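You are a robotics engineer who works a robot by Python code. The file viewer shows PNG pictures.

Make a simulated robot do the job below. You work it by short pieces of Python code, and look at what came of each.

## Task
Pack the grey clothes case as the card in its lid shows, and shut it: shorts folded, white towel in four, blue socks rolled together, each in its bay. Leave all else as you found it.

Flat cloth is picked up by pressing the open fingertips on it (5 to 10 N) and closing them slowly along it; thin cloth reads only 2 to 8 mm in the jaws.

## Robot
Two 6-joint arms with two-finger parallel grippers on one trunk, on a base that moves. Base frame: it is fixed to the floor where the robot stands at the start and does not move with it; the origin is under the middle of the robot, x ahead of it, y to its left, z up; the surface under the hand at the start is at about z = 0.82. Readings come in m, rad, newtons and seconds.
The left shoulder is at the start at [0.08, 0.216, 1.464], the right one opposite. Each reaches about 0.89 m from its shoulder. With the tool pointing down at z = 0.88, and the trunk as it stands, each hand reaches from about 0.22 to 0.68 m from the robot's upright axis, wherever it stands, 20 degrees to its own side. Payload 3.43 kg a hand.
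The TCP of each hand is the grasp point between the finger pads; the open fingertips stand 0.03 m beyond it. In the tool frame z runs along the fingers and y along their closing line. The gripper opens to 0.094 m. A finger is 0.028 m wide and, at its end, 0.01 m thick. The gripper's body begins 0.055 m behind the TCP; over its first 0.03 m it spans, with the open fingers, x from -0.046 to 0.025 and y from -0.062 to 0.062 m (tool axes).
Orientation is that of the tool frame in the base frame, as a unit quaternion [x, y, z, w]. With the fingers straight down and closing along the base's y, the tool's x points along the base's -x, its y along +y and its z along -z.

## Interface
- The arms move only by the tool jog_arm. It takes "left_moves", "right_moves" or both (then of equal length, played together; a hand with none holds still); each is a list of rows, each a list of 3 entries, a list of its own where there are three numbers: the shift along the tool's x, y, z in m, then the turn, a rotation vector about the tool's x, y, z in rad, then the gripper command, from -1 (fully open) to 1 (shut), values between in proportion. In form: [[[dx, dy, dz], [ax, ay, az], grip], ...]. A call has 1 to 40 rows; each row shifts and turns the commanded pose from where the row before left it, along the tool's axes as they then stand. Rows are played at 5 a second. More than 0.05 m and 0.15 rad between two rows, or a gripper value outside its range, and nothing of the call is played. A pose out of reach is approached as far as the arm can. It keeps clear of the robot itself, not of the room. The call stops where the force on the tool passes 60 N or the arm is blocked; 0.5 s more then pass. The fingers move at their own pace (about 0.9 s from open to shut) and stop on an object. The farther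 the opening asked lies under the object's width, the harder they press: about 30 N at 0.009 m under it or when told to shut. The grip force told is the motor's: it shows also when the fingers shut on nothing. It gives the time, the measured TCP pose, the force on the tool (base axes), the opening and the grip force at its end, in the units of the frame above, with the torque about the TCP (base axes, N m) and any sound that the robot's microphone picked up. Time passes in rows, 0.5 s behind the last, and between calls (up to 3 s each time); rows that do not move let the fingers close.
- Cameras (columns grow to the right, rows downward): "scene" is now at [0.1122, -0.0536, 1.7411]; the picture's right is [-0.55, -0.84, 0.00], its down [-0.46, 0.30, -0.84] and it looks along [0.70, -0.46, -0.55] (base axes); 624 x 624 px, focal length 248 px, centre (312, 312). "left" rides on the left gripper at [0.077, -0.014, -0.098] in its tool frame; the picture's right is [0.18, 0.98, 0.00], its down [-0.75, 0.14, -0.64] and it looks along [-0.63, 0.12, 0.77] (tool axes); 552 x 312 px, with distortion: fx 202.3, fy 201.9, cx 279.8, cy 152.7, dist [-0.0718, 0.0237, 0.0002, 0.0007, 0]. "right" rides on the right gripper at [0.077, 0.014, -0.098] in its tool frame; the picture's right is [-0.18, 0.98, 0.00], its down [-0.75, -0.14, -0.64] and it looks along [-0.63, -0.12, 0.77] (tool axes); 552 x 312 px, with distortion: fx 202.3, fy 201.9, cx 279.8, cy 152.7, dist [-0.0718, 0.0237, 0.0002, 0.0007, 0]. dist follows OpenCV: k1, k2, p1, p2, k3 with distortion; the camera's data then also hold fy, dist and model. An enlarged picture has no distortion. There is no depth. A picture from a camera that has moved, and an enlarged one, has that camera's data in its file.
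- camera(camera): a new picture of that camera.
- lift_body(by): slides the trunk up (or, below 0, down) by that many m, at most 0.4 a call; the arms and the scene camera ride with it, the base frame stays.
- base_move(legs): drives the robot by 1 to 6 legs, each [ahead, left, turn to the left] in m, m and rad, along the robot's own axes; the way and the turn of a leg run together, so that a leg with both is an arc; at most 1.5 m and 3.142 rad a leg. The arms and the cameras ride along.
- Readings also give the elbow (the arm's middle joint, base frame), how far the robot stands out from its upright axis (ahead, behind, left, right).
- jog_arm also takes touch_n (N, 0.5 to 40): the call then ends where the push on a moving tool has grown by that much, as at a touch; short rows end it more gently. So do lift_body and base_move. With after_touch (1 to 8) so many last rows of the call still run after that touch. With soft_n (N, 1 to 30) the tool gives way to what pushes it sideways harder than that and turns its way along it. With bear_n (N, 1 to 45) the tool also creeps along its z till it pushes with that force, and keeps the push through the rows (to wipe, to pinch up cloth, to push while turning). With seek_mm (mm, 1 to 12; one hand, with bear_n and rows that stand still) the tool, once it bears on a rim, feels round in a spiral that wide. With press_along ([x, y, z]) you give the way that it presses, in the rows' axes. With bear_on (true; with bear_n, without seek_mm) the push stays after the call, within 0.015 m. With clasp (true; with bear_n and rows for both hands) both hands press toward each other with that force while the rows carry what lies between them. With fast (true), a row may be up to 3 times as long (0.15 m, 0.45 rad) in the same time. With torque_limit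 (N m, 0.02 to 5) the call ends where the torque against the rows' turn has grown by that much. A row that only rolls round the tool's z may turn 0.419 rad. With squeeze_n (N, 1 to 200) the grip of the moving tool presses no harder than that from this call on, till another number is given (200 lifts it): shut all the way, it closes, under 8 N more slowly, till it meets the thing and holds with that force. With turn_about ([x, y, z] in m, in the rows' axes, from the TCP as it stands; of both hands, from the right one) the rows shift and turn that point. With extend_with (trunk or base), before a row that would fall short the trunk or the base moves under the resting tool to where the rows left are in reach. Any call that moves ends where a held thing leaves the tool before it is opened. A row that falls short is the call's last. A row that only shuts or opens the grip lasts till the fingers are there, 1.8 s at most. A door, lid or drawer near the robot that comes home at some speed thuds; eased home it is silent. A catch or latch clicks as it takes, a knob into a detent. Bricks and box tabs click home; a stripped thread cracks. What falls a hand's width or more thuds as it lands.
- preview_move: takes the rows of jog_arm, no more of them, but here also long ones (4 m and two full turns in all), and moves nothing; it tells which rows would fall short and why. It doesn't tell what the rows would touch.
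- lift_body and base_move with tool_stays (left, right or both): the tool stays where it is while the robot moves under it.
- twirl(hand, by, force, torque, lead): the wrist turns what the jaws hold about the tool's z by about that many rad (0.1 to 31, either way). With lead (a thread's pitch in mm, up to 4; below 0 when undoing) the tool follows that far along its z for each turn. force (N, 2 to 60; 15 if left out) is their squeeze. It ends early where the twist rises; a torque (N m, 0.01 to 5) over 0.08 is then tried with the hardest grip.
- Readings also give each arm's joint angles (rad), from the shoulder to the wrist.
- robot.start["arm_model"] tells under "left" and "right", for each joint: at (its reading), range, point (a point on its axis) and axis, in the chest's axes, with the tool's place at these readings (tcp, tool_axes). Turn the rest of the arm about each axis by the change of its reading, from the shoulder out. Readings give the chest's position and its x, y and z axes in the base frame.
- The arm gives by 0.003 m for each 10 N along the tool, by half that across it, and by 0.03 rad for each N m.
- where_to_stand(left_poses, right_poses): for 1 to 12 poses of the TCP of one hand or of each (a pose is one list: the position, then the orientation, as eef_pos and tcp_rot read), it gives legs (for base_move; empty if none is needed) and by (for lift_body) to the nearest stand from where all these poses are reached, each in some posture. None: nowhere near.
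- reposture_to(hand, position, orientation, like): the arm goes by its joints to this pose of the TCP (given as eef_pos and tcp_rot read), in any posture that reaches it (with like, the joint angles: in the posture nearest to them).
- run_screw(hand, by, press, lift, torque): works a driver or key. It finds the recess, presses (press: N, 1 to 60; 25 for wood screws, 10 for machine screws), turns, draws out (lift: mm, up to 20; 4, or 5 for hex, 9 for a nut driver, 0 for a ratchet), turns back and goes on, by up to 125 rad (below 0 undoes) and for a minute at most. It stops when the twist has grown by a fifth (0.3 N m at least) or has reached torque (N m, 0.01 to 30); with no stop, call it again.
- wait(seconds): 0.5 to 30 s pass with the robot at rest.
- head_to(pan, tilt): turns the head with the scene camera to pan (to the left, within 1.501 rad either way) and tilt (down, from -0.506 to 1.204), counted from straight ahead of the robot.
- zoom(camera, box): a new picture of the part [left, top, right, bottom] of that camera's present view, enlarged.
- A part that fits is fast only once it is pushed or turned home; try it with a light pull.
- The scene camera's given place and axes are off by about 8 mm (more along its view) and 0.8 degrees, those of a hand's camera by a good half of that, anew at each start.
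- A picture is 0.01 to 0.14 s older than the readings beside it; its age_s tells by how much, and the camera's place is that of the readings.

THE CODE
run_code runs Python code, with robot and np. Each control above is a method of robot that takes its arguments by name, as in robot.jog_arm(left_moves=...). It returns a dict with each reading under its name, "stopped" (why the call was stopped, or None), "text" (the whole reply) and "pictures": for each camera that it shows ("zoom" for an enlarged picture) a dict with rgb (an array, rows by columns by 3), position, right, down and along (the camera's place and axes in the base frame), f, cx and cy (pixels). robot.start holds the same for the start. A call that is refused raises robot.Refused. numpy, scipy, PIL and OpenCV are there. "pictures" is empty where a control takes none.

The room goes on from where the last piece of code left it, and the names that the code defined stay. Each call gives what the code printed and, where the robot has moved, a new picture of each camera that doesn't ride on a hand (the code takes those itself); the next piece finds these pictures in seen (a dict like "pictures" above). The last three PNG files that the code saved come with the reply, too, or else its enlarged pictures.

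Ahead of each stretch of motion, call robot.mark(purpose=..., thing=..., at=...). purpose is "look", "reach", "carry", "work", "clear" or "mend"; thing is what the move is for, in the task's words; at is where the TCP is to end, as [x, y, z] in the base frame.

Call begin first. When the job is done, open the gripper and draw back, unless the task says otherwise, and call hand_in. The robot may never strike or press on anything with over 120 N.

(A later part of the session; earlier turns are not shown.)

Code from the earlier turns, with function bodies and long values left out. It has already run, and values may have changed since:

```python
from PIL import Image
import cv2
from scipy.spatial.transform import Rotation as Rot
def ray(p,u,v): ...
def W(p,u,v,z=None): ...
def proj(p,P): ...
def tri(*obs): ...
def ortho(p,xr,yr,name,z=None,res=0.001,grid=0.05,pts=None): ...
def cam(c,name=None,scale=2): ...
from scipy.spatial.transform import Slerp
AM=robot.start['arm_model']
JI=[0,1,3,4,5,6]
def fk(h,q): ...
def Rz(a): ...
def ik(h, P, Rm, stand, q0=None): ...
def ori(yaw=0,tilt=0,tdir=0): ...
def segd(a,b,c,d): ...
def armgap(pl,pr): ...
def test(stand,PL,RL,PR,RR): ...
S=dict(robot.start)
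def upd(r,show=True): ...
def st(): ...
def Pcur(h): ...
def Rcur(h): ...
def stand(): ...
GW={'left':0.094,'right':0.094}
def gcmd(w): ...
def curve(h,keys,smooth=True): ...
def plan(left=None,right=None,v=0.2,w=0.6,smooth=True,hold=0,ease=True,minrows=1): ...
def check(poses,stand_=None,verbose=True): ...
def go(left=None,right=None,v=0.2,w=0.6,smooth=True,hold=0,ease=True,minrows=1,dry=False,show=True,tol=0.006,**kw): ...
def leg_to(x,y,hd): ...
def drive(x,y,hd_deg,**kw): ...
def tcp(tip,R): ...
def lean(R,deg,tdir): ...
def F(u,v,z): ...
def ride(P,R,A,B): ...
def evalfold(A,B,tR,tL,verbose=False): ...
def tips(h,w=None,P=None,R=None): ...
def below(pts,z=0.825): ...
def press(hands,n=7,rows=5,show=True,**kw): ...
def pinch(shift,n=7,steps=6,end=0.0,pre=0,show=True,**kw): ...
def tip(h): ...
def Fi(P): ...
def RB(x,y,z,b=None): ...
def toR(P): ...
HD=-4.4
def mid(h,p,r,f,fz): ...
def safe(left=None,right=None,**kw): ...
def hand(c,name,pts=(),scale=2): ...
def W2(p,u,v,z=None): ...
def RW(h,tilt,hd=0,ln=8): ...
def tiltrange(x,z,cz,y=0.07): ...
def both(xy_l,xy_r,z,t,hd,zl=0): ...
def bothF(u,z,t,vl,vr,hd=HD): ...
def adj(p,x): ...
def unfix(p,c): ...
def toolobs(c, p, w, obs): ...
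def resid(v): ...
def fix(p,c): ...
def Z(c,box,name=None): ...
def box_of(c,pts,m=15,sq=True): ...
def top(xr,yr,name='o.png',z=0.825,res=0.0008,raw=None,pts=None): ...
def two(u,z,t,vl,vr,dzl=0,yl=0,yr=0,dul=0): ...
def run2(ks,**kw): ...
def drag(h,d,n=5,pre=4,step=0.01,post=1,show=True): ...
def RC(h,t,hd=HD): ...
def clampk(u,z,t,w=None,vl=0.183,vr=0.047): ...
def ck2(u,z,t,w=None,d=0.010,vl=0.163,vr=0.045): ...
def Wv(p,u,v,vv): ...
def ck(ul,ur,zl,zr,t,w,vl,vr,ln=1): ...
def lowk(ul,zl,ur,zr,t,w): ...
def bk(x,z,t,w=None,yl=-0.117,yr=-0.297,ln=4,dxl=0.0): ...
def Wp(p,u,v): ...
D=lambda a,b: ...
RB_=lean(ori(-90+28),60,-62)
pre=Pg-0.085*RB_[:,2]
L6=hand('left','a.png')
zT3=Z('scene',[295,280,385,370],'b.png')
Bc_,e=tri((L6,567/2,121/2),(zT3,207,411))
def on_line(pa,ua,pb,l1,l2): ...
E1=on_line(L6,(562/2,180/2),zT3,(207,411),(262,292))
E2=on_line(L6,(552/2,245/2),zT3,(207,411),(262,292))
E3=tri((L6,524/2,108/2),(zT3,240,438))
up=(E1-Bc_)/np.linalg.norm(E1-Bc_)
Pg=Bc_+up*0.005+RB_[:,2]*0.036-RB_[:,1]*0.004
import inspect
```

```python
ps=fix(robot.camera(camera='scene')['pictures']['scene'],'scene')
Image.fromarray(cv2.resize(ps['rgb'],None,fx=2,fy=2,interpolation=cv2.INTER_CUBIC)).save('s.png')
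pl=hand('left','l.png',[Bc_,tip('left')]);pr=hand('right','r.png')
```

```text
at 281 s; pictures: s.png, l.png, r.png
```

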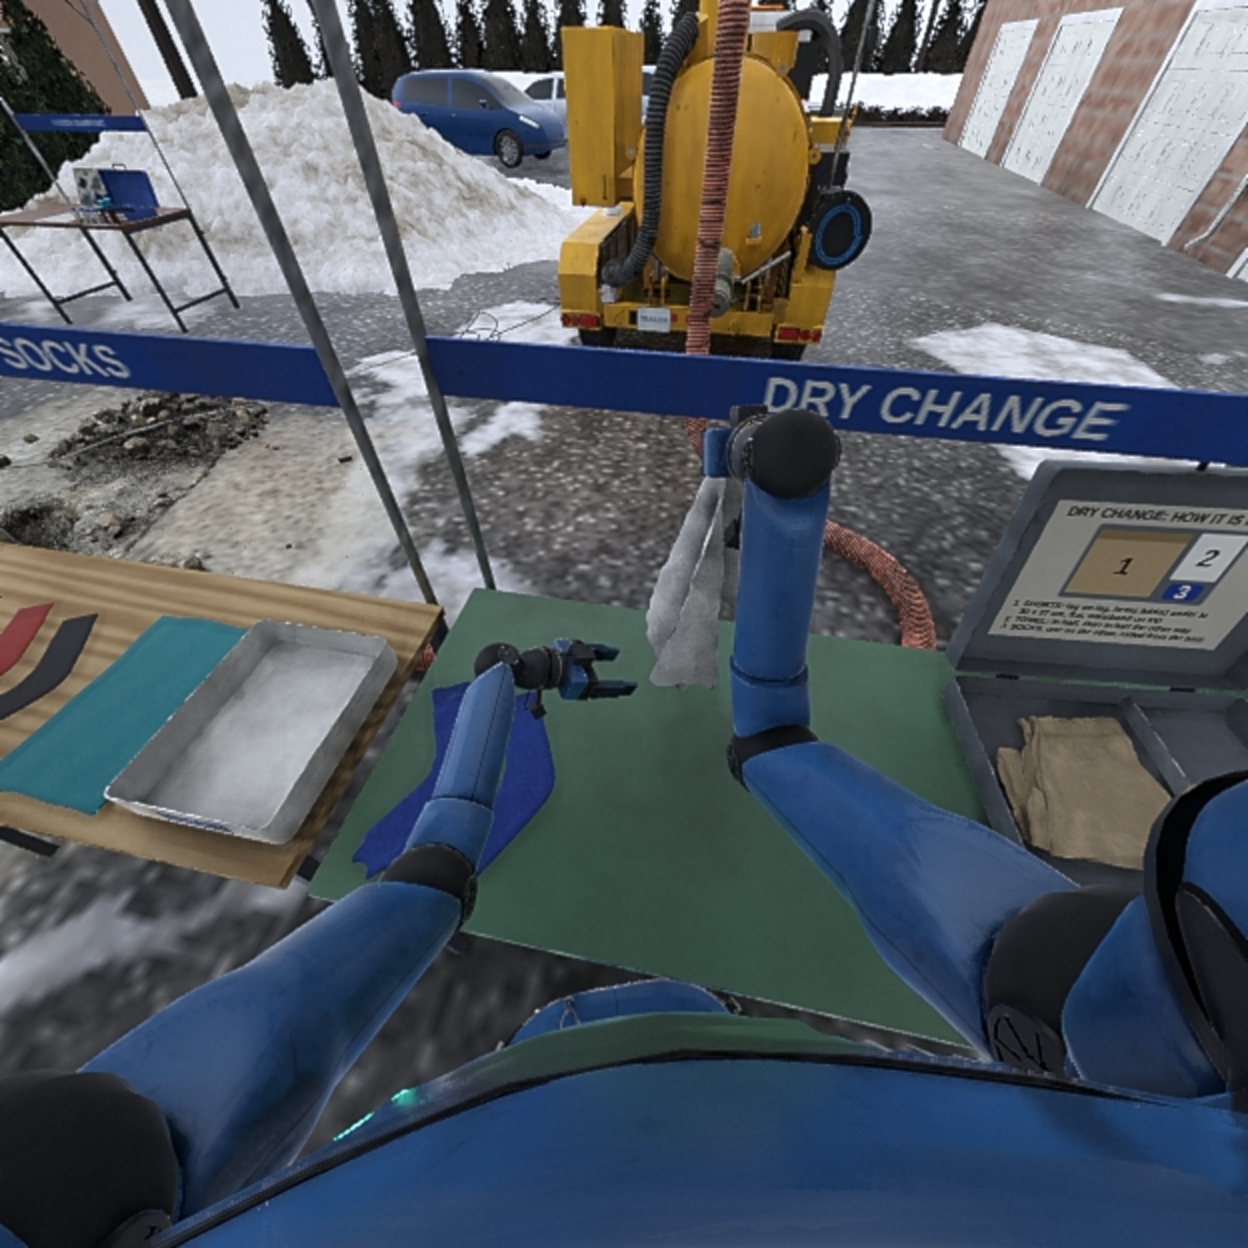

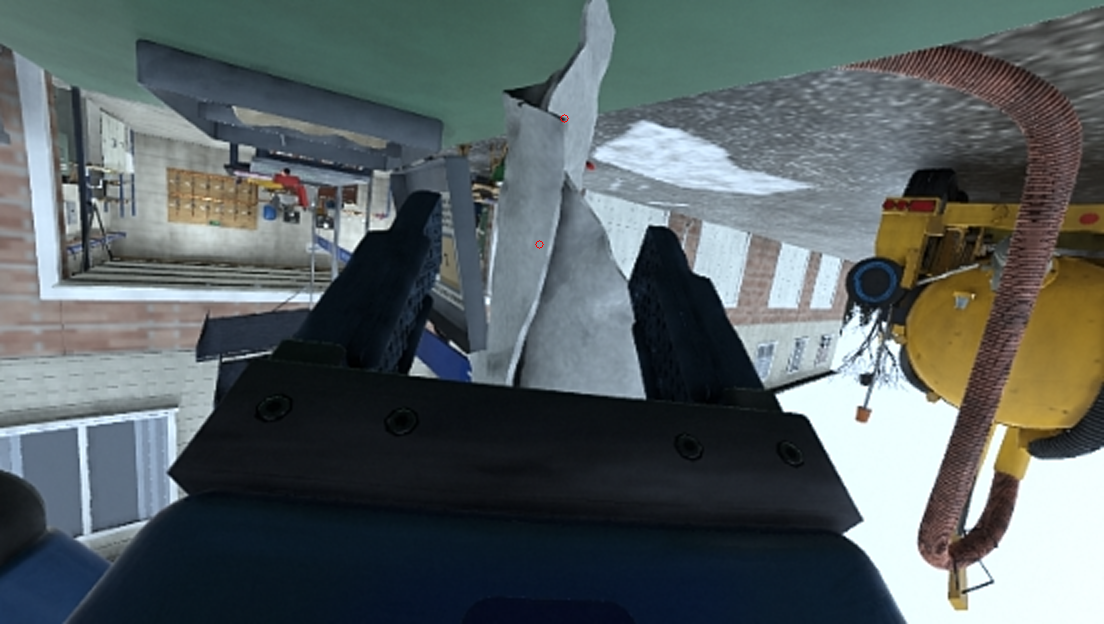

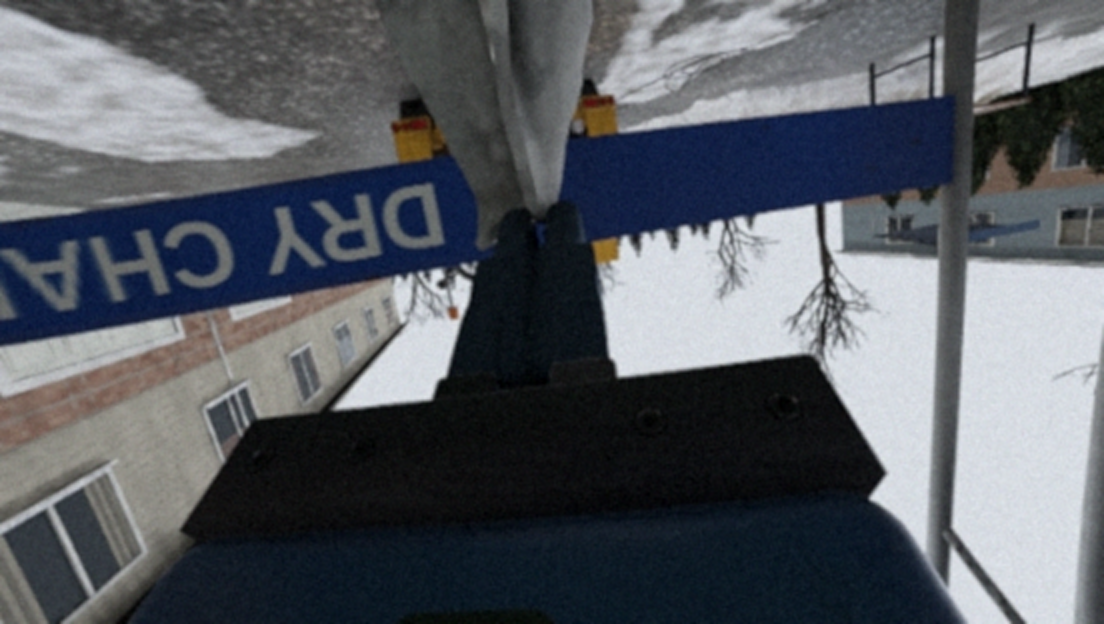

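```python
za=Z('left',[200,0,360,200],'zl.png')
bx=box_of('scene',[[0.85,0.72,1.1],[0.97,0.5,0.84],[0.85,0.72,0.9],[0.97,0.5,1.2]],6);print(bx)
zb=Z('scene',bx,'zs.png')
for p in (za,zb): print(p['rgb'].shape,proj(p,Bc_),proj(p,[0.902,0.615,0.983]),proj(p,[0.895,0.583,0.945]))
```

```text
[288, 272, 375, 360]
(315, 552, 3) [279.343  98.11 ] [276.993 146.175] [253.397  92.333]
(624, 624, 3) [264.141 474.677] [286.644 431.032] [342.079 488.418]
at 281 s; pictures: zl.png, zs.png
```

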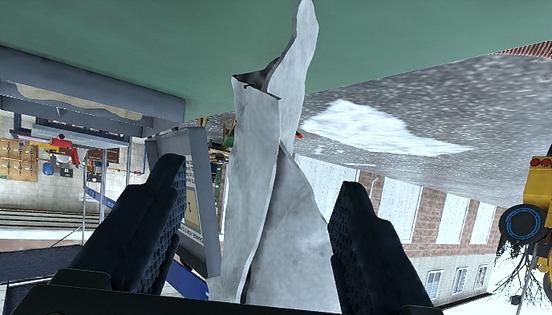

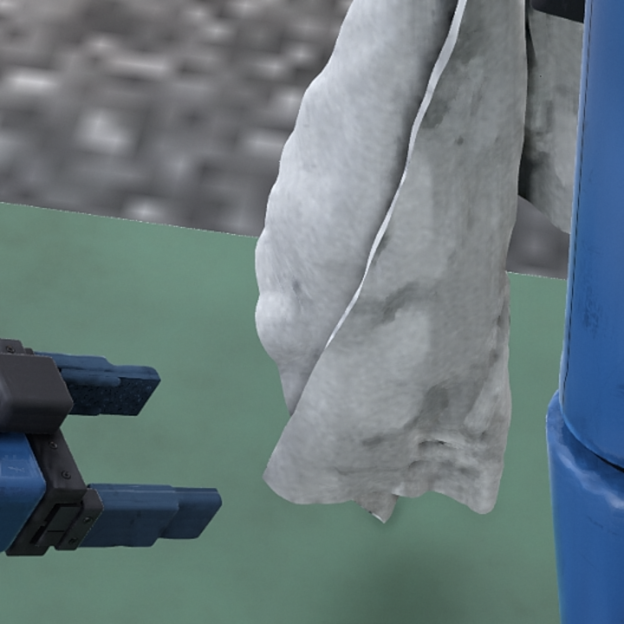

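```python
R1=lean(ori(-62),56,-62)
Pg=np.array([0.898,0.591,0.966])
k=[(tcp([0.879,0.635,0.988],R1),R1,0.055),(tcp(Pg,R1),R1,0.048)]
go(k,None,v=0.09,dry=True)
```

```text
left rows 7 max err 0.000 at 5 min elbow z 1.17 max dq 0.11 end q [-0.36  0.66  0.65  1.02 -0.93 -1.46]
min arm gap 0.31 at 7
every row is in reach
at 281 s; pictures: scene
```

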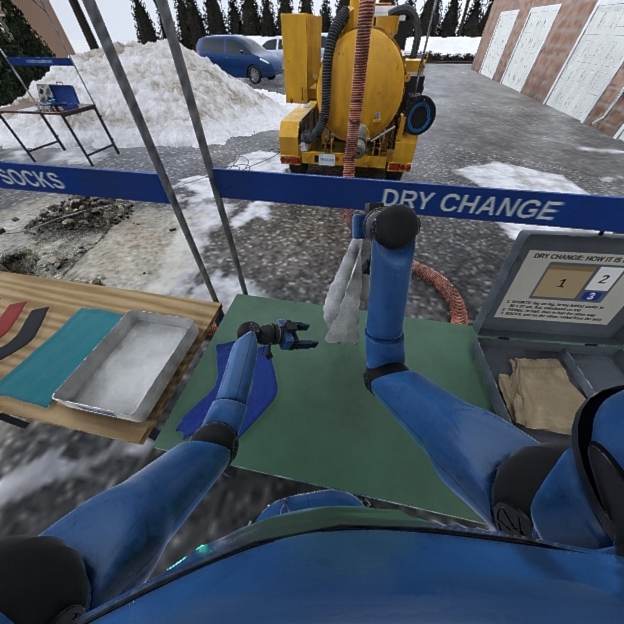

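```python
robot.mark(purpose='reach',thing='white towel',at=tcp(Pg,R1).tolist())
safe(k,None,v=0.09)
za=Z('left',[200,60,360,220],'zl.png');zb=Z('scene',bx,'zs.png')
```

```text
t 283.2 stopped: None | base [0.2378, 0.597, 0.245] chest z 1.4811
  left [0.887 0.612 0.983] z-axis [ 0.39 -0.73 -0.56] F [-3.6, -0.2, 0.9] w 0.0493 gf 0.0 q [-0.36  0.66  0.64  1.03 -0.92 -1.47]
  right [0.924 0.546 1.415] z-axis [ 0.87  0.15 -0.48] F [0.6, 1.3, -2.0] w 0.0038 gf 8.5 q [-0.03  0.68  2.14 -0.1  -1.75  0.03]
at 284 s; pictures: scene, zl.png, zs.png
```

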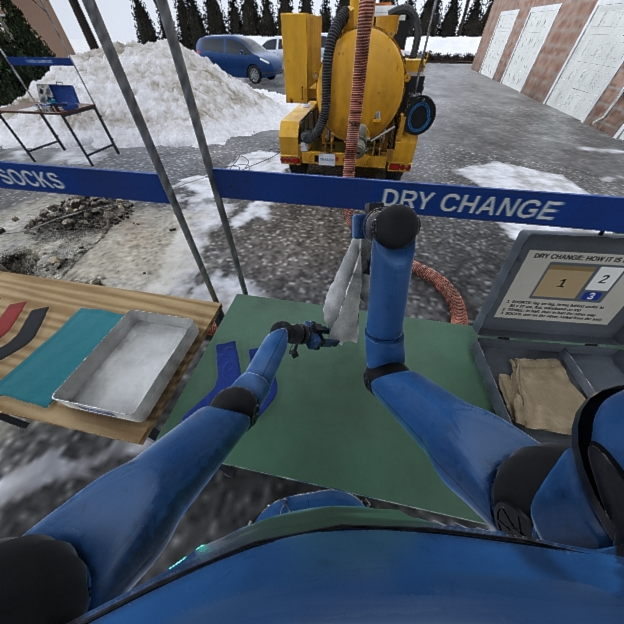

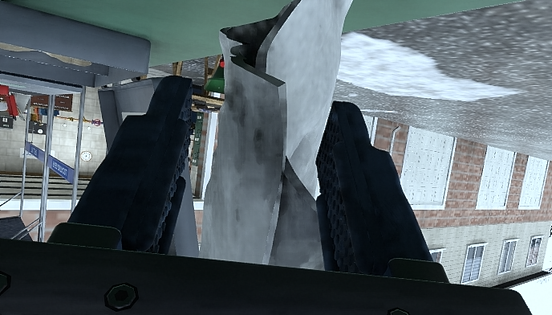

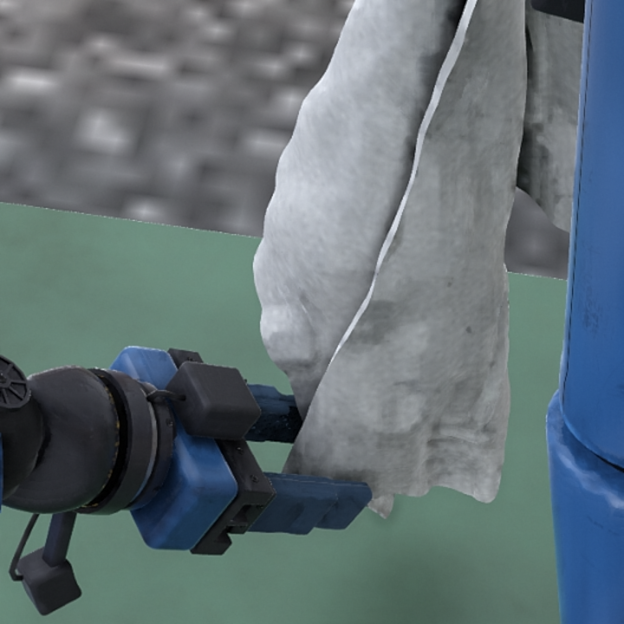

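```python
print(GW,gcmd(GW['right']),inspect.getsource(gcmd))
robot.mark(purpose='reach',thing='white towel',at=Pcur('left').tolist())
z3=[0,0,0]
r=robot.jog_arm(left_moves=[[z3,z3,1.0]]*2);GW['left']=0.0;upd(r,True)
za=Z('left',[200,60,360,220],'zl.png');zb=Z('scene',bx,'zs.png')
```

```text
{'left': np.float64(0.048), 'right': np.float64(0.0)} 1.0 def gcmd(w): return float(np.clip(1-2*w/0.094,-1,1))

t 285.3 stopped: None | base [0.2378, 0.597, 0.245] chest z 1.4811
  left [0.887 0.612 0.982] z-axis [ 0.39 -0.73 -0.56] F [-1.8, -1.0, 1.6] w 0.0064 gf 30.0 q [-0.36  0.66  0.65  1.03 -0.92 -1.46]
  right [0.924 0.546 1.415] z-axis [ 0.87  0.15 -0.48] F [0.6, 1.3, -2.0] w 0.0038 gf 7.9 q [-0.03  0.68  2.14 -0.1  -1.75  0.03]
at 286 s; pictures: scene, zl.png, zs.png
```

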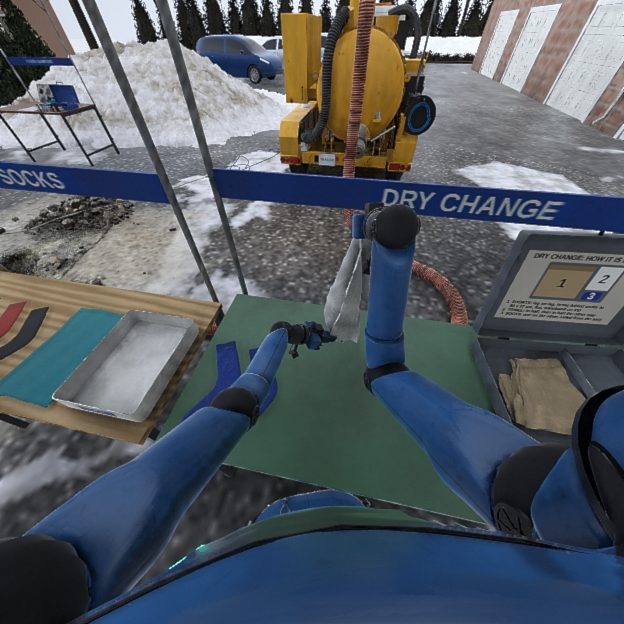

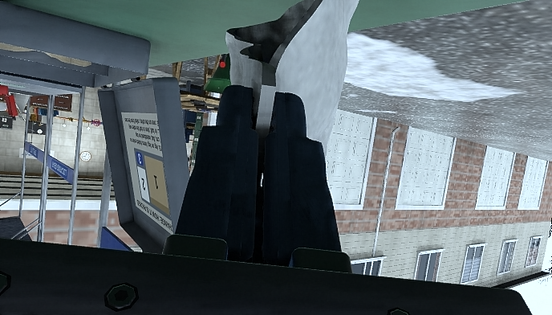

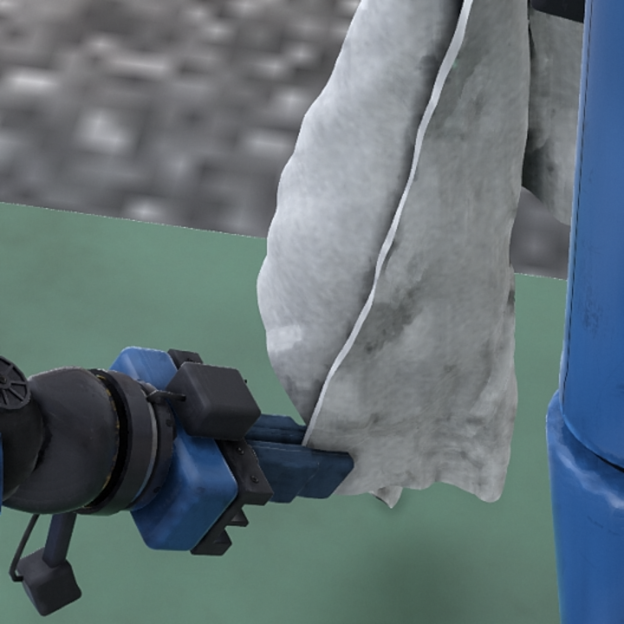

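```python
print(np.linalg.norm(tip('left')-tip('right')), Fi(tip('left')),Fi(tip('right')))
def dk(v,z,ln,ul=-0.10,ur=0.335,tl=0,tr=30,w=None,yl=0,yr=0,dzr=0,dvr=0):
    a=lean(ori(HD+yl,tl,HD),ln,HD+90);c=lean(ori(HD+yr,tr,HD),ln,HD+90)
    return (tcp(F(ul,v,z),a),a,w),(tcp(F(ur,v+dvr,z+dzr),c),c,w)
v0=0.17
ks=[dk(v0,1.17,0,tl=15,tr=45),dk(v0+0.17,0.99,0,tr=40),dk(v0,0.84,40,tr=30)]
best=[]
for ub in(-0.28,-0.34,-0.40,-0.46):
  for dv in(-0.25,-0.15,-0.05):
    for hd in(15,30,45):
      for cz in(1.481,1.38):
        b=F(ub,v0+dv,0);s=(b[0],b[1],np.radians(hd),cz);E=0;G=1;Q=[]
        for kl,kr in ks:
            ql,el,pl=ik('left',kl[0],kl[1],s,[-0.3,0.3,0,2.0,0,-1.5,0]);qr,er,pr=ik('right',kr[0],kr[1],s,S['right_joint angles'])
            E=max(E,el,er);G=min(G,armgap(pl,pr));Q.append((ql[JI],qr[JI]))
        if E<0.003: best.append((ub,dv,hd,cz,round(G,2),np.array(Q)))
for b in best: print(b[:5],'L elbow',b[5][:,0,2].round(1),'Lpitch',b[5][:,0,4].round(1),'R elbow',b[5][:,1,2].round(1),'Rp',b[5][:,1,4].round(1))
print(JI,S['left_joint angles'],AM['left']['range'])
```

```text
0.44007445313729654 [0.37  0.275 0.966] [0.425 0.239 1.401]
[0, 1, 3, 4, 5, 6] [-0.361, 0.656, 0.0, 0.648, 1.028, -0.923, -1.463] [[-1.8675, 1.8675], [-1.15192, 2.16421], [0.0, 0.0], [0.03491, 2.56563], [-2.86234, 2.86234], [-2.00713, 2.00713], [-3.00197, 3.00197]]
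at 286 s; pictures: none, as the robot has not moved
```

```python
for ub,dv,hd,cz in[(-0.34,-0.2,30,1.481),(-0.30,-0.25,40,1.40),(-0.40,-0.1,20,1.35)]:
    b=F(ub,v0+dv,0);s=(b[0],b[1],np.radians(hd),cz)
    for kl,kr in ks:
        ql,el,pl=ik('left',kl[0],kl[1],s,[-0.3,0.3,0,2.0,0,-1.5,0]);qr,er,pr=ik('right',kr[0],kr[1],s,S['right_joint angles'])
        print(ub,dv,hd,cz,'L %.3f'%el,ql[JI].round(2),'R %.3f'%er,qr[JI].round(2),'gap %.2f'%armgap(pl,pr))
print(AM['left']['point'],AM['left']['axis'],AM['left']['tcp'],AM['left']['at'])
```

```text
-0.34 -0.2 30 1.481 L 0.064 [-0.7  -0.12  2.57 -0.04 -2.01  0.08] R 0.000 [-0.2   0.44  1.79 -0.53 -1.62  0.6 ] gap 0.19
-0.34 -0.2 30 1.481 L 0.004 [-0.14 -0.03  2.05 -0.   -2.01 -0.46] R 0.000 [-0.38  0.9   0.43 -0.68 -1.01  1.26] gap 0.24
-0.34 -0.2 30 1.481 L 0.000 [-1.13  0.01  1.36 -0.6  -1.74  0.54] R 0.000 [ 0.1   0.29  0.92  0.6  -0.46  0.26] gap 0.18
-0.3 -0.25 40 1.4 L 0.123 [-0.56  0.01  2.57  0.14 -2.01 -0.12] R 0.000 [-0.15  0.53  1.97 -0.64 -1.88  0.53] gap 0.19
-0.3 -0.25 40 1.4 L 0.046 [-0.15  0.03  2.17  0.   -2.01 -0.62] R 0.000 [-0.31  0.72  1.01 -0.61 -1.4   1.08] gap 0.26
-0.3 -0.25 40 1.4 L 0.000 [-1.14 -0.12  1.75 -0.68 -1.85  0.24] R 0.000 [ 0.16  0.07  1.48  0.26 -0.73  0.69] gap 0.17
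-0.4 -0.1 20 1.35 L 0.134 [-1.01  0.16  2.57 -0.39 -2.01  0.27] R 0.000 [-0.15  0.72  1.79 -0.4  -1.79  0.34] gap 0.11
-0.4 -0.1 20 1.35 L 0.074 [-0.3  -0.11  2.43  0.   -2.01 -0.13] R 0.000 [-0.37  0.81  1.01 -0.49 -1.32  0.8 ] gap 0.23
-0.4 -0.1 20 1.35 L 0.034 [-1.15  0.13  1.59 -0.62 -2.01  0.49] R 0.000 [ 0.14  0.34  1.27  0.52 -0.91  0.3 ] gap 0.09
[[0.0797, 0.2157, 0.1021], [0.0797, 0.2157, 0.0002], [0.1155, 0.2035, -0.1017], [0.2319, 0.1638, -0.3267], [0.3343, 0.1289, -0.3288], [0.5277, 0.0629, -0.259], [0.5277, 0.0629, -0.329]] [[-0.0002, 0.0, 1.0], [-0.3228, -0.9465, 0.0], [0.0, 0.0, 0.0], [-0.3228, -0.9465, 0.0], [-0.8956, 0.3055, -0.3235], [-0.3227, -0.9465, -0.0005], [-0.0007, -0.0003, 1.0]] [0.5278, 0.063, -0.464] [-0.32882, 0.35517, 0.0, 1.54479, -0.00052, -1.89962, 0.3283]
at 286 s; pictures: none, as the robot has not moved
```

```python
ks=[dk(v0,1.17,45,tl=25,tr=35),dk(v0+0.17,0.99,35,tl=10,tr=35),dk(v0,0.84,40,tl=5,tr=25)]
for ub in(-0.32,-0.40,-0.48):
  for dv in(-0.3,-0.2,-0.1):
    for hd in(15,30,45):
      for cz in(1.481,):
        b=F(ub,v0+dv,0);s=(b[0],b[1],np.radians(hd),cz);E=[];G=1;Q=[]
        for kl,kr in ks:
            ql,el,pl=ik('left',kl[0],kl[1],s,[-0.3,0.3,0,2.0,0,-1.5,0]);qr,er,pr=ik('right',kr[0],kr[1],s,S['right_joint angles'])
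            E+=[el,er];G=min(G,armgap(pl,pr));Q.append((ql[JI],qr[JI]))
        Q=np.array(Q)
        print(ub,dv,hd,'err',np.round(E,2),'gap %.2f'%G,'L el',Q[:,0,2].round(1),'Lp',Q[:,0,4].round(1),'L0',Q[:,0,0].round(1),'R el',Q[:,1,2].round(1))
```

```text
-0.32 -0.3 15 err [0.04 0.   0.   0.05 0.   0.03] gap 0.23 L el [2.6 2.2 1.7] Lp [-2.  -1.3 -1.6] L0 [-1.   0.2 -0.7] R el [1.6 0.2 0.2]
-0.32 -0.3 30 err [0.01 0.   0.   0.   0.   0.  ] gap 0.24 L el [2.6 2.1 1.6] Lp [-1.9 -1.4 -1.5] L0 [-1.  -0.1 -0.9] R el [1.8 0.4 0.6]
-0.32 -0.3 45 err [0. 0. 0. 0. 0. 0.] gap 0.23 L el [2.5 2.  1.4] Lp [-1.8 -1.4 -1.4] L0 [-1.1 -0.4 -1. ] R el [2. 1. 1.]
-0.32 -0.2 15 err [0.05 0.   0.   0.   0.   0.  ] gap 0.24 L el [2.6 2.3 1.6] Lp [-2.  -1.6 -1.8] L0 [-1.3 -0.3 -1.1] R el [1.8 0.7 0.6]
-0.32 -0.2 30 err [0.03 0.   0.   0.   0.   0.  ] gap 0.20 L el [2.5 2.2 1.5] Lp [-2.  -1.6 -1.7] L0 [-1.4 -0.5 -1.2] R el [2.  1.1 1. ]
-0.32 -0.2 45 err [0.01 0.   0.   0.   0.   0.  ] gap 0.17 L el [2.4 2.  1.4] Lp [-2.  -1.6 -1.6] L0 [-1.4 -0.7 -1.3] R el [2.2 1.4 1.2]
-0.32 -0.1 15 err [0.09 0.   0.   0.   0.   0.  ] gap 0.17 L el [2.4 2.3 1.4] Lp [-2.  -1.9 -1.9] L0 [-1.5 -0.8 -1.3] R el [2.  1.2 0.9]
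-0.32 -0.1 30 err [0.06 0.   0.   0.   0.   0.  ] gap 0.14 L el [2.3 2.1 1.3] Lp [-2.  -1.8 -1.8] L0 [-1.6 -1.  -1.4] R el [2.2 1.5 1.2]
-0.32 -0.1 45 err [0.03 0.   0.   0.   0.   0.  ] gap 0.12 L el [2.2 2.  1.2] Lp [-2.  -1.8 -1.7] L0 [-1.7 -1.1 -1.5] R el [2.3 1.7 1.3]
-0.4 -0.3 15 err [0.   0.   0.   0.09 0.   0.08] gap 0.23 L el [2.6 2.1 1.5] Lp [-1.9 -1.5 -1.5] L0 [-0.7  0.1 -0.6] R el [1.3 0.2 0.2]
-0.4 -0.3 30 err [0.   0.   0.   0.04 0.   0.03] gap 0.23 L el [2.4 1.9 1.4] Lp [-1.9 -1.5 -1.5] L0 [-0.9 -0.3 -0.8] R el [1.6 0.2 0.2]
-0.4 -0.3 45 err [0. 0. 0. 0. 0. 0.] gap 0.20 L el [2.3 1.7 1.2] Lp [-1.8 -1.5 -1.4] L0 [-1.  -0.5 -1. ] R el [1.8 0.6 0.4]
-0.4 -0.2 15 err [0.03 0.   0.   0.03 0.   0.04] gap 0.19 L el [2.4 2.1 1.4] Lp [-2.  -1.6 -1.7] L0 [-1.1 -0.3 -0.9] R el [1.5 0.2 0.2]
-0.4 -0.2 30 err [0.01 0.   0.   0.   0.   0.  ] gap 0.16 L el [2.3 2.  1.2] Lp [-2.  -1.6 -1.6] L0 [-1.2 -0.6 -1.1] R el [1.8 0.8 0.3]
-0.4 -0.2 45 err [0. 0. 0. 0. 0. 0.] gap 0.13 L el [2.2 1.8 1.1] Lp [-1.9 -1.6 -1.5] L0 [-1.3 -0.8 -1.2] R el [1.9 1.1 0.8]
-0.4 -0.1 15 err [0.05 0.   0.   0.   0.   0.01] gap 0.14 L el [2.2 2.1 1.2] Lp [-2.  -1.8 -1.8] L0 [-1.3 -0.7 -1.1] R el [1.7 0.8 0.2]
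-0.4 -0.1 30 err [0.03 0.   0.   0.   0.   0.  ] gap 0.11 L el [2.1 1.9 1. ] Lp [-2.  -1.8 -1.7] L0 [-1.4 -0.9 -1.3] R el [1.9 1.2 0.7]
-0.4 -0.1 45 err [0.01 0.   0.   0.   0.   0.  ] gap 0.08 L el [2.  1.8 0.8] Lp [-2.  -1.7 -1.6] L0 [-1.5 -1.  -1.4] R el [2.  1.4 1. ]
-0.48 -0.3 15 err [0.   0.   0.   0.14 0.   0.13] gap 0.20 L el [2.4 1.9 1.3] Lp [-1.9 -1.5 -1.5] L0 [-0.6 -0.  -0.6] R el [0.8 0.2 0.2]
-0.48 -0.3 30 err [0.   0.   0.   0.09 0.   0.08] gap 0.20 L el [2.2 1.7 1.1] Lp [-1.8 -1.5 -1.4] L0 [-0.8 -0.3 -0.8] R el [1.2 0.2 0.2]
-0.48 -0.3 45 err [0.   0.   0.   0.04 0.   0.05] gap 0.18 L el [2.  1.4 0.7] Lp [-1.7 -1.4 -1.3] L0 [-1.  -0.6 -1. ] R el [1.5 0.2 0.2]
-0.48 -0.2 15 err [0.   0.   0.   0.08 0.   0.09] gap 0.15 L el [2.2 1.9 1.2] Lp [-2.  -1.6 -1.6] L0 [-0.9 -0.3 -0.8] R el [1.2 0.2 0.2]
-0.48 -0.2 30 err [0.   0.   0.   0.03 0.   0.05] gap 0.14 L el [2.1 1.7 0.9] Lp [-1.9 -1.6 -1.5] L0 [-1.1 -0.6 -1. ] R el [1.5 0.2 0.2]
-0.48 -0.2 45 err [0.   0.   0.   0.   0.   0.02] gap 0.10 L el [1.9 1.5 0.5] Lp [-1.9 -1.5 -1.3] L0 [-1.2 -0.8 -1.2] R el [1.6 0.7 0.2]
-0.48 -0.1 15 err [0.03 0.   0.   0.03 0.   0.07] gap 0.10 L el [2.1 1.9 0.9] Lp [-2.  -1.8 -1.6] L0 [-1.1 -0.6 -1. ] R el [1.3 0.2 0.2]
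-0.48 -0.1 30 err [0.01 0.   0.   0.   0.   0.03] gap 0.07 L el [1.9 1.7 0.5] Lp [-2.  -1.7 -1.4] L0 [-1.3 -0.8 -1.2] R el [1.6 0.7 0.2]
-0.48 -0.1 45 err [0.   0.   0.   0.   0.02 0.01] gap 0.03 L el [1.8 1.5 0.2] Lp [-1.9 -1.7 -1.3] L0 [-1.4 -1.  -1.3] R el [1.7 1.1 0.2]
at 286 s; pictures: none, as the robot has not moved
```

```python
b=F(-0.355,v0-0.285,0);print(b)
B1=(b[0],b[1],np.radians(45),1.481)
Pn,_=ride(Pcur('right'),Rcur('right'),stand(),B1);print(Pn,ride(Pcur('left'),Rcur('left'),stand(),B1)[0])
robot.mark(purpose='carry',thing='white towel',at=Pn.tolist())
drive(b[0],b[1],45)
print(Fi(tip('left')),Fi(tip('right')))
```

```text
[0.145 0.258 0.   ]
[0.76  0.567 1.415] [0.694 0.605 0.982]
t 289.2 stopped: None | base [0.1471, 0.2584, 0.782] chest z 1.4811
  left [0.693 0.603 0.983] z-axis [ 0.71 -0.43 -0.56] F [-0.6, 0.3, 1.9] w 0.0051 gf 29.7 q [-0.36  0.66  0.65  1.03 -0.92 -1.46]
  right [0.758 0.565 1.415] z-axis [ 0.67  0.57 -0.48] F [0.3, 1.6, -1.4] w 0.0038 gf 8.3 q [-0.04  0.68  2.14 -0.1  -1.75  0.03]
[0.186 0.26  0.966] [0.251 0.257 1.401]
at 289 s; pictures: scene
```

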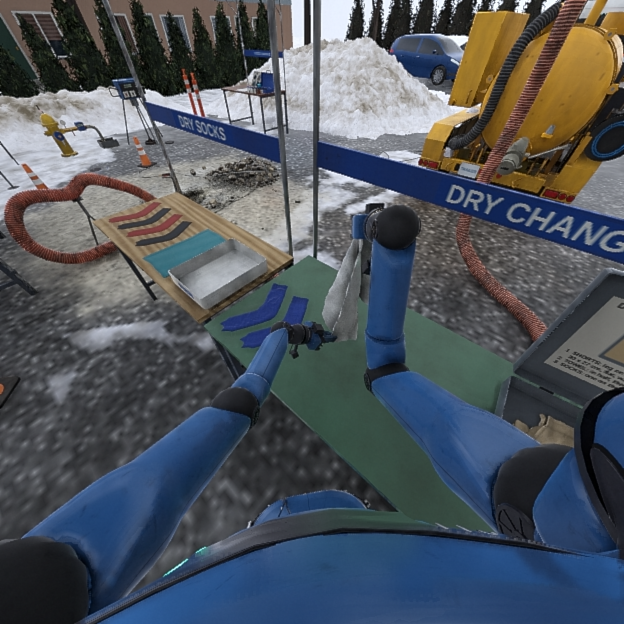

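```python
def sl(Ra,Rb,f): return Slerp([0,1],Rot.from_matrix([Ra,Rb]))(f).as_matrix()
kf=dk(v0,1.185,45,ul=-0.10,ur=0.325,tl=22,tr=35)
La,Ra_=Rcur('left'),Rcur('right');Lb,Rb_=kf[0][1],kf[1][1]
def kk(pl,pr,fl,fr):
    a=sl(La,Lb,fl);c=sl(Ra_,Rb_,fr);return (tcp(F(*pl),a),a,None),(tcp(F(*pr),c),c,None)
ks=[kk((0.06,0.24,1.04),(0.275,0.24,1.40),0.4,0.1),kk((-0.06,0.20,1.16),(0.305,0.20,1.37),0.85,0.35),kf]
go([k[0] for k in ks],[k[1] for k in ks],v=0.16,dry=True)
out,poses=plan([k[0] for k in ks],[k[1] for k in ks],0.16)
tl_=poses['left'][0]+0.03*poses['left'][1].as_matrix()[:,:,2];tr_=poses['right'][0]+0.03*poses['right'][1].as_matrix()[:,:,2]
print(np.linalg.norm(tl_-tr_,axis=1).round(3))
```

```text
left rows 18 max err 0.000 at 17 min elbow z 1.12 max dq 0.30 end q [-1.11  0.04  2.4  -0.9  -1.95 -0.48]
right rows 18 max err 0.000 at 0 min elbow z 1.14 max dq 0.10 end q [ 0.25  0.28  2.    0.15 -1.34  0.91]
min arm gap 0.20 at 18
left hand would fall short: row 15, 16, 17 (row 15: the arm would meet the robot's body; short by 0.009 m and 0.035 rad; no clear posture reaches the last pose from here; it does with the base -0.1 m ahead and 0.0 to the left; it does with the tool turned by [-0.175, -0.07, -0.175] rad about the base axes; with extend_with the robot looks for a place from which the rows are in reach)
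[0.44  0.437 0.43  0.426 0.422 0.42  0.418 0.415 0.413 0.413 0.415 0.42  0.423 0.424 0.423 0.423 0.423 0.424 0.425]
at 292 s; pictures: scene
```

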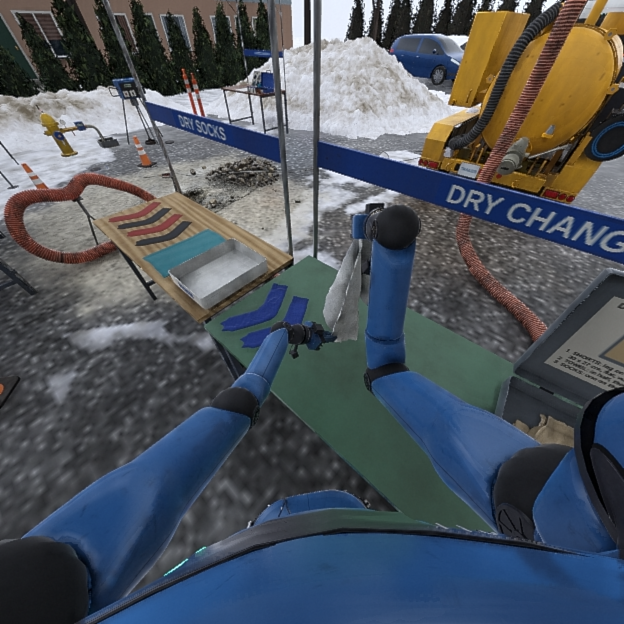

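```python
def pv(left=None,right=None,**kw):
    out,poses=plan(left,right,**kw)
    return robot.preview_move(**{k:x[:40] for k,x in out.items()})['text'][:150]
for vv,ln,tl,z in[(0.20,45,22,1.18),(0.21,45,15,1.175),(0.19,40,20,1.17),(0.22,45,22,1.18)]:
    kf=dk(vv,z,ln,ul=-0.10,ur=0.325,tl=tl,tr=35);Lb,Rb_=kf[0][1],kf[1][1]
    ks=[kk((0.06,0.25,1.04),(0.275,0.25,1.40),0.4,0.1),kk((-0.06,vv+0.02,1.16),(0.305,vv+0.02,1.37),0.85,0.35),kf]
    ks+=[dk(vv+0.17,0.99,35,tl=8,tr=35,ur=0.325),dk(vv,0.84,40,tl=0,tr=25,ur=0.325)]
    print(vv,ln,tl,z,pv([k[0] for k in ks],[k[1] for k in ks],v=0.2))
```

```text
0.2 45 22 1.18 every row is in reach
0.21 45 15 1.175 every row is in reach
0.19 40 20 1.17 every row is in reach
0.22 45 22 1.18 every row is in reach
at 292 s; pictures: scene
```

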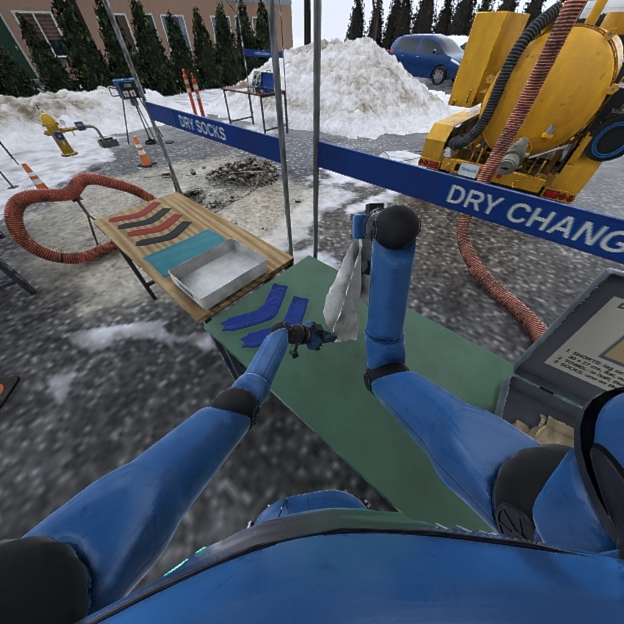

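```python
v0=0.195
kf=dk(v0,1.175,40,ul=-0.10,ur=0.325,tl=18,tr=35);Lb,Rb_=kf[0][1],kf[1][1]
ks=[kk((0.06,0.25,1.04),(0.275,0.25,1.40),0.4,0.1),kk((-0.06,v0+0.02,1.16),(0.305,v0+0.02,1.37),0.85,0.35),kf]
robot.mark(purpose='work',thing='white towel',at=kf[0][0].tolist())
run2(ks,v=0.16)
pl=hand('left','l.png');pr=hand('right','r.png')
bx=box_of('scene',[F(u,v0,z) for u in(-0.15,0.4) for z in(0.8,1.22)],6);zs=Z('scene',bx,'zs.png')
```

```text
t 296.5 stopped: None | base [0.1472, 0.2585, 0.782] chest z 1.4811
  left [0.413 0.53  1.197] z-axis [ 0.35  0.58 -0.73] F [-1.6, -1.2, -1.6] w 0.0045 gf 29.8 q [-0.98  0.09  2.37 -0.78 -2.   -0.51]
  right [0.828 0.501 1.193] z-axis [ 0.61  0.48 -0.63] F [0.3, 0.9, 1.5] w 0.0035 gf 7.2 q [ 0.18  0.34  1.91  0.05 -1.36  0.92]
at 297 s; pictures: scene, l.png, r.png, zs.png
```

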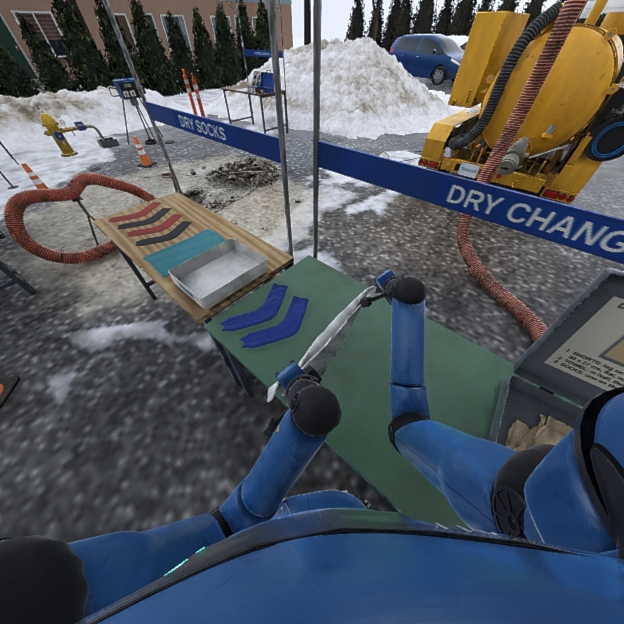

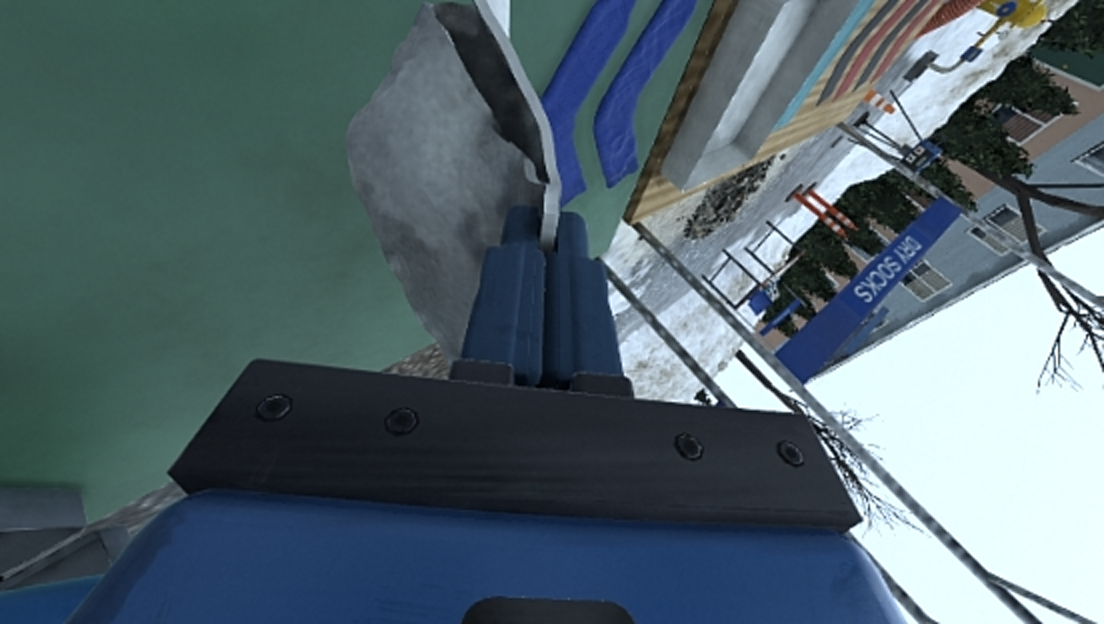

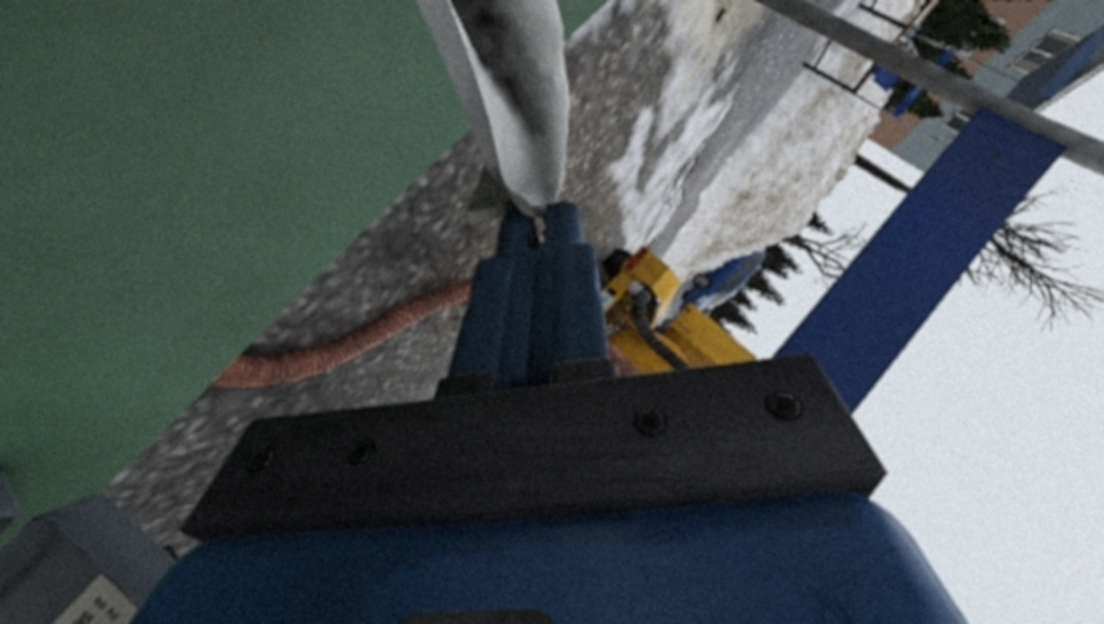

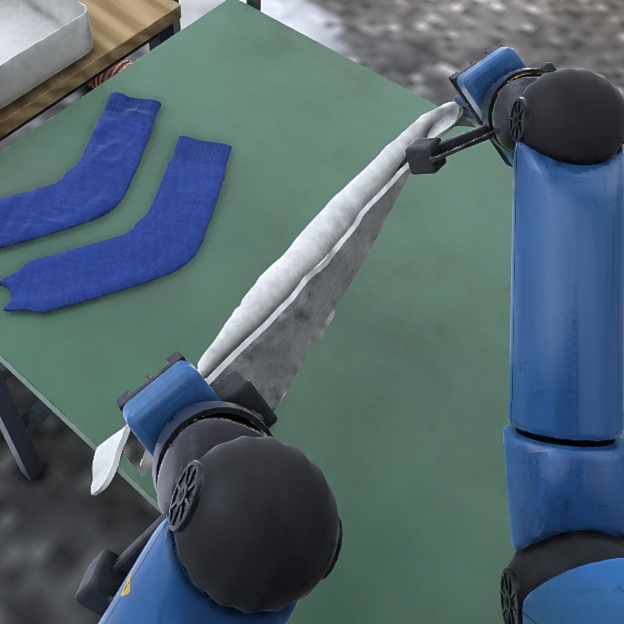

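```python
za=Z('left',[130,0,370,140],'zl.png');zr=Z('right',[170,0,370,140],'zr.png')
zs2=Z('scene',[255,345,335,425],'zs.png')
for nm,q in dict(C=F(-0.11,v0+0.02,0.865),D=F(0.34,v0,0.865),mid=F(0.1,v0,0.865),A=tip('right')).items():
    print(nm,'L',proj(pl,q)*2,'R',proj(pr,q)*2,'S',proj(zs,q))
for nm,(p,u,v) in dict(l1=(pl,425/2,3/2),l2=(pl,350/2,140/2),l3=(pl,545/2,182/2),l4=(pl,480/2,0),s1=(zs,95,493),s2=(zs,330,320),s3=(zs,277,410),s4=(zs,143,470)).items():
    print(nm,[Fi(W(p,u,v,z)).round(3) for z in(0.85,0.9,1.0)])
```

```text
C L [ 294.337 -101.271] R [-20000.     1280.64] S [167.226 539.487]
D L [388.473 289.464] R [205.83  -41.971] S [428.9   273.643]
mid L [347.673 165.611] R [-3.127e+08 -3.370e+08] S [311.69  406.059]
A L [497.066 459.747] R [545.899 237.243] S [470.232  96.049]
l1 [array([-0.035,  0.305,  0.85 ]), array([-0.058,  0.283,  0.9  ]), array([-0.102,  0.238,  1.   ])]
l2 [array([0.082, 0.208, 0.85 ]), array([0.045, 0.198, 0.9  ]), array([-0.03 ,  0.177,  1.   ])]
l3 [array([0.257, 0.493, 0.85 ]), array([0.197, 0.447, 0.9  ]), array([0.078, 0.354, 1.   ])]
l4 [array([-0.032,  0.363,  0.85 ]), array([-0.055,  0.333,  0.9  ]), array([-0.1  ,  0.273,  1.   ])]
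s1 [array([-0.123,  0.311,  0.85 ]), array([-0.132,  0.291,  0.9  ]), array([-0.15 ,  0.251,  1.   ])]
s2 [array([0.212, 0.253, 0.85 ]), array([0.184, 0.236, 0.9  ]), array([0.128, 0.203, 1.   ])]
s3 [array([0.077, 0.226, 0.85 ]), array([0.057, 0.211, 0.9  ]), array([0.016, 0.18 , 1.   ])]
s4 [array([-0.072,  0.29 ,  0.85 ]), array([-0.084,  0.272,  0.9  ]), array([-0.108,  0.234,  1.   ])]
at 297 s; pictures: zl.png, zr.png, zs.png
```

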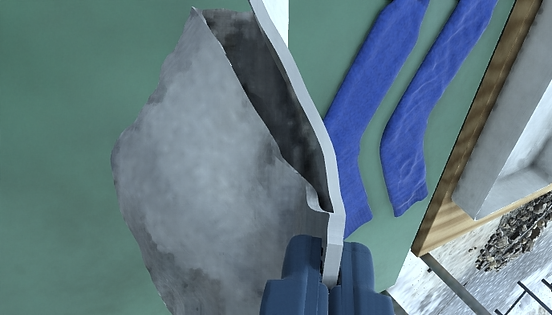

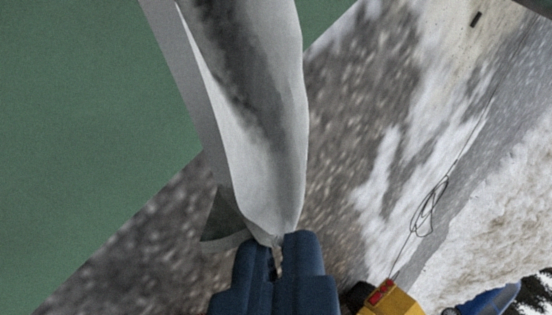

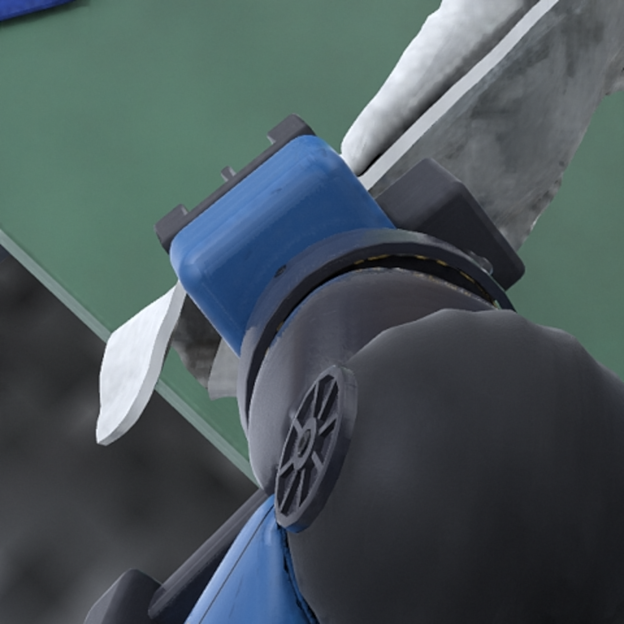

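```python
X,e=tri((za,194,7),(zs2,210,398));print('tip',Fi(X),e)
X,e=tri((za,203,10),(zs2,208,386));print('tip2',Fi(X),e)
zs3=Z('scene',[290,280,385,375],'zs.png')
# epipolar overlay: left-camera outline points shown in the head view at several heights
im=zs['rgb'].copy()
for (u,v),col in zip([(194,7),(160,82),(120,135),(111,165),(120,210),(145,255),(170,312)],[(255,0,0),(255,128,0),(255,255,0),(0,255,0),(0,255,255),(0,0,255),(255,0,255)]):
    for z in np.arange(0.82,1.12,0.05):
        q=proj(zs,W(za,u,v,z));cv2.circle(im,(int(q[0]),int(q[1])),3 if z>0.83 else 5,col,-1)
Image.fromarray(cv2.resize(im,None,fx=1.6,fy=1.6)).save('ep.png')
```

```text
tip [-0.123  0.216  1.045] [0.0006114150007834467, 0.0006114150007837485]
tip2 [-0.119  0.222  1.04 ] [0.0008754143353207947, 0.0008754143353206096]
at 297 s; pictures: zs.png, ep.png
```

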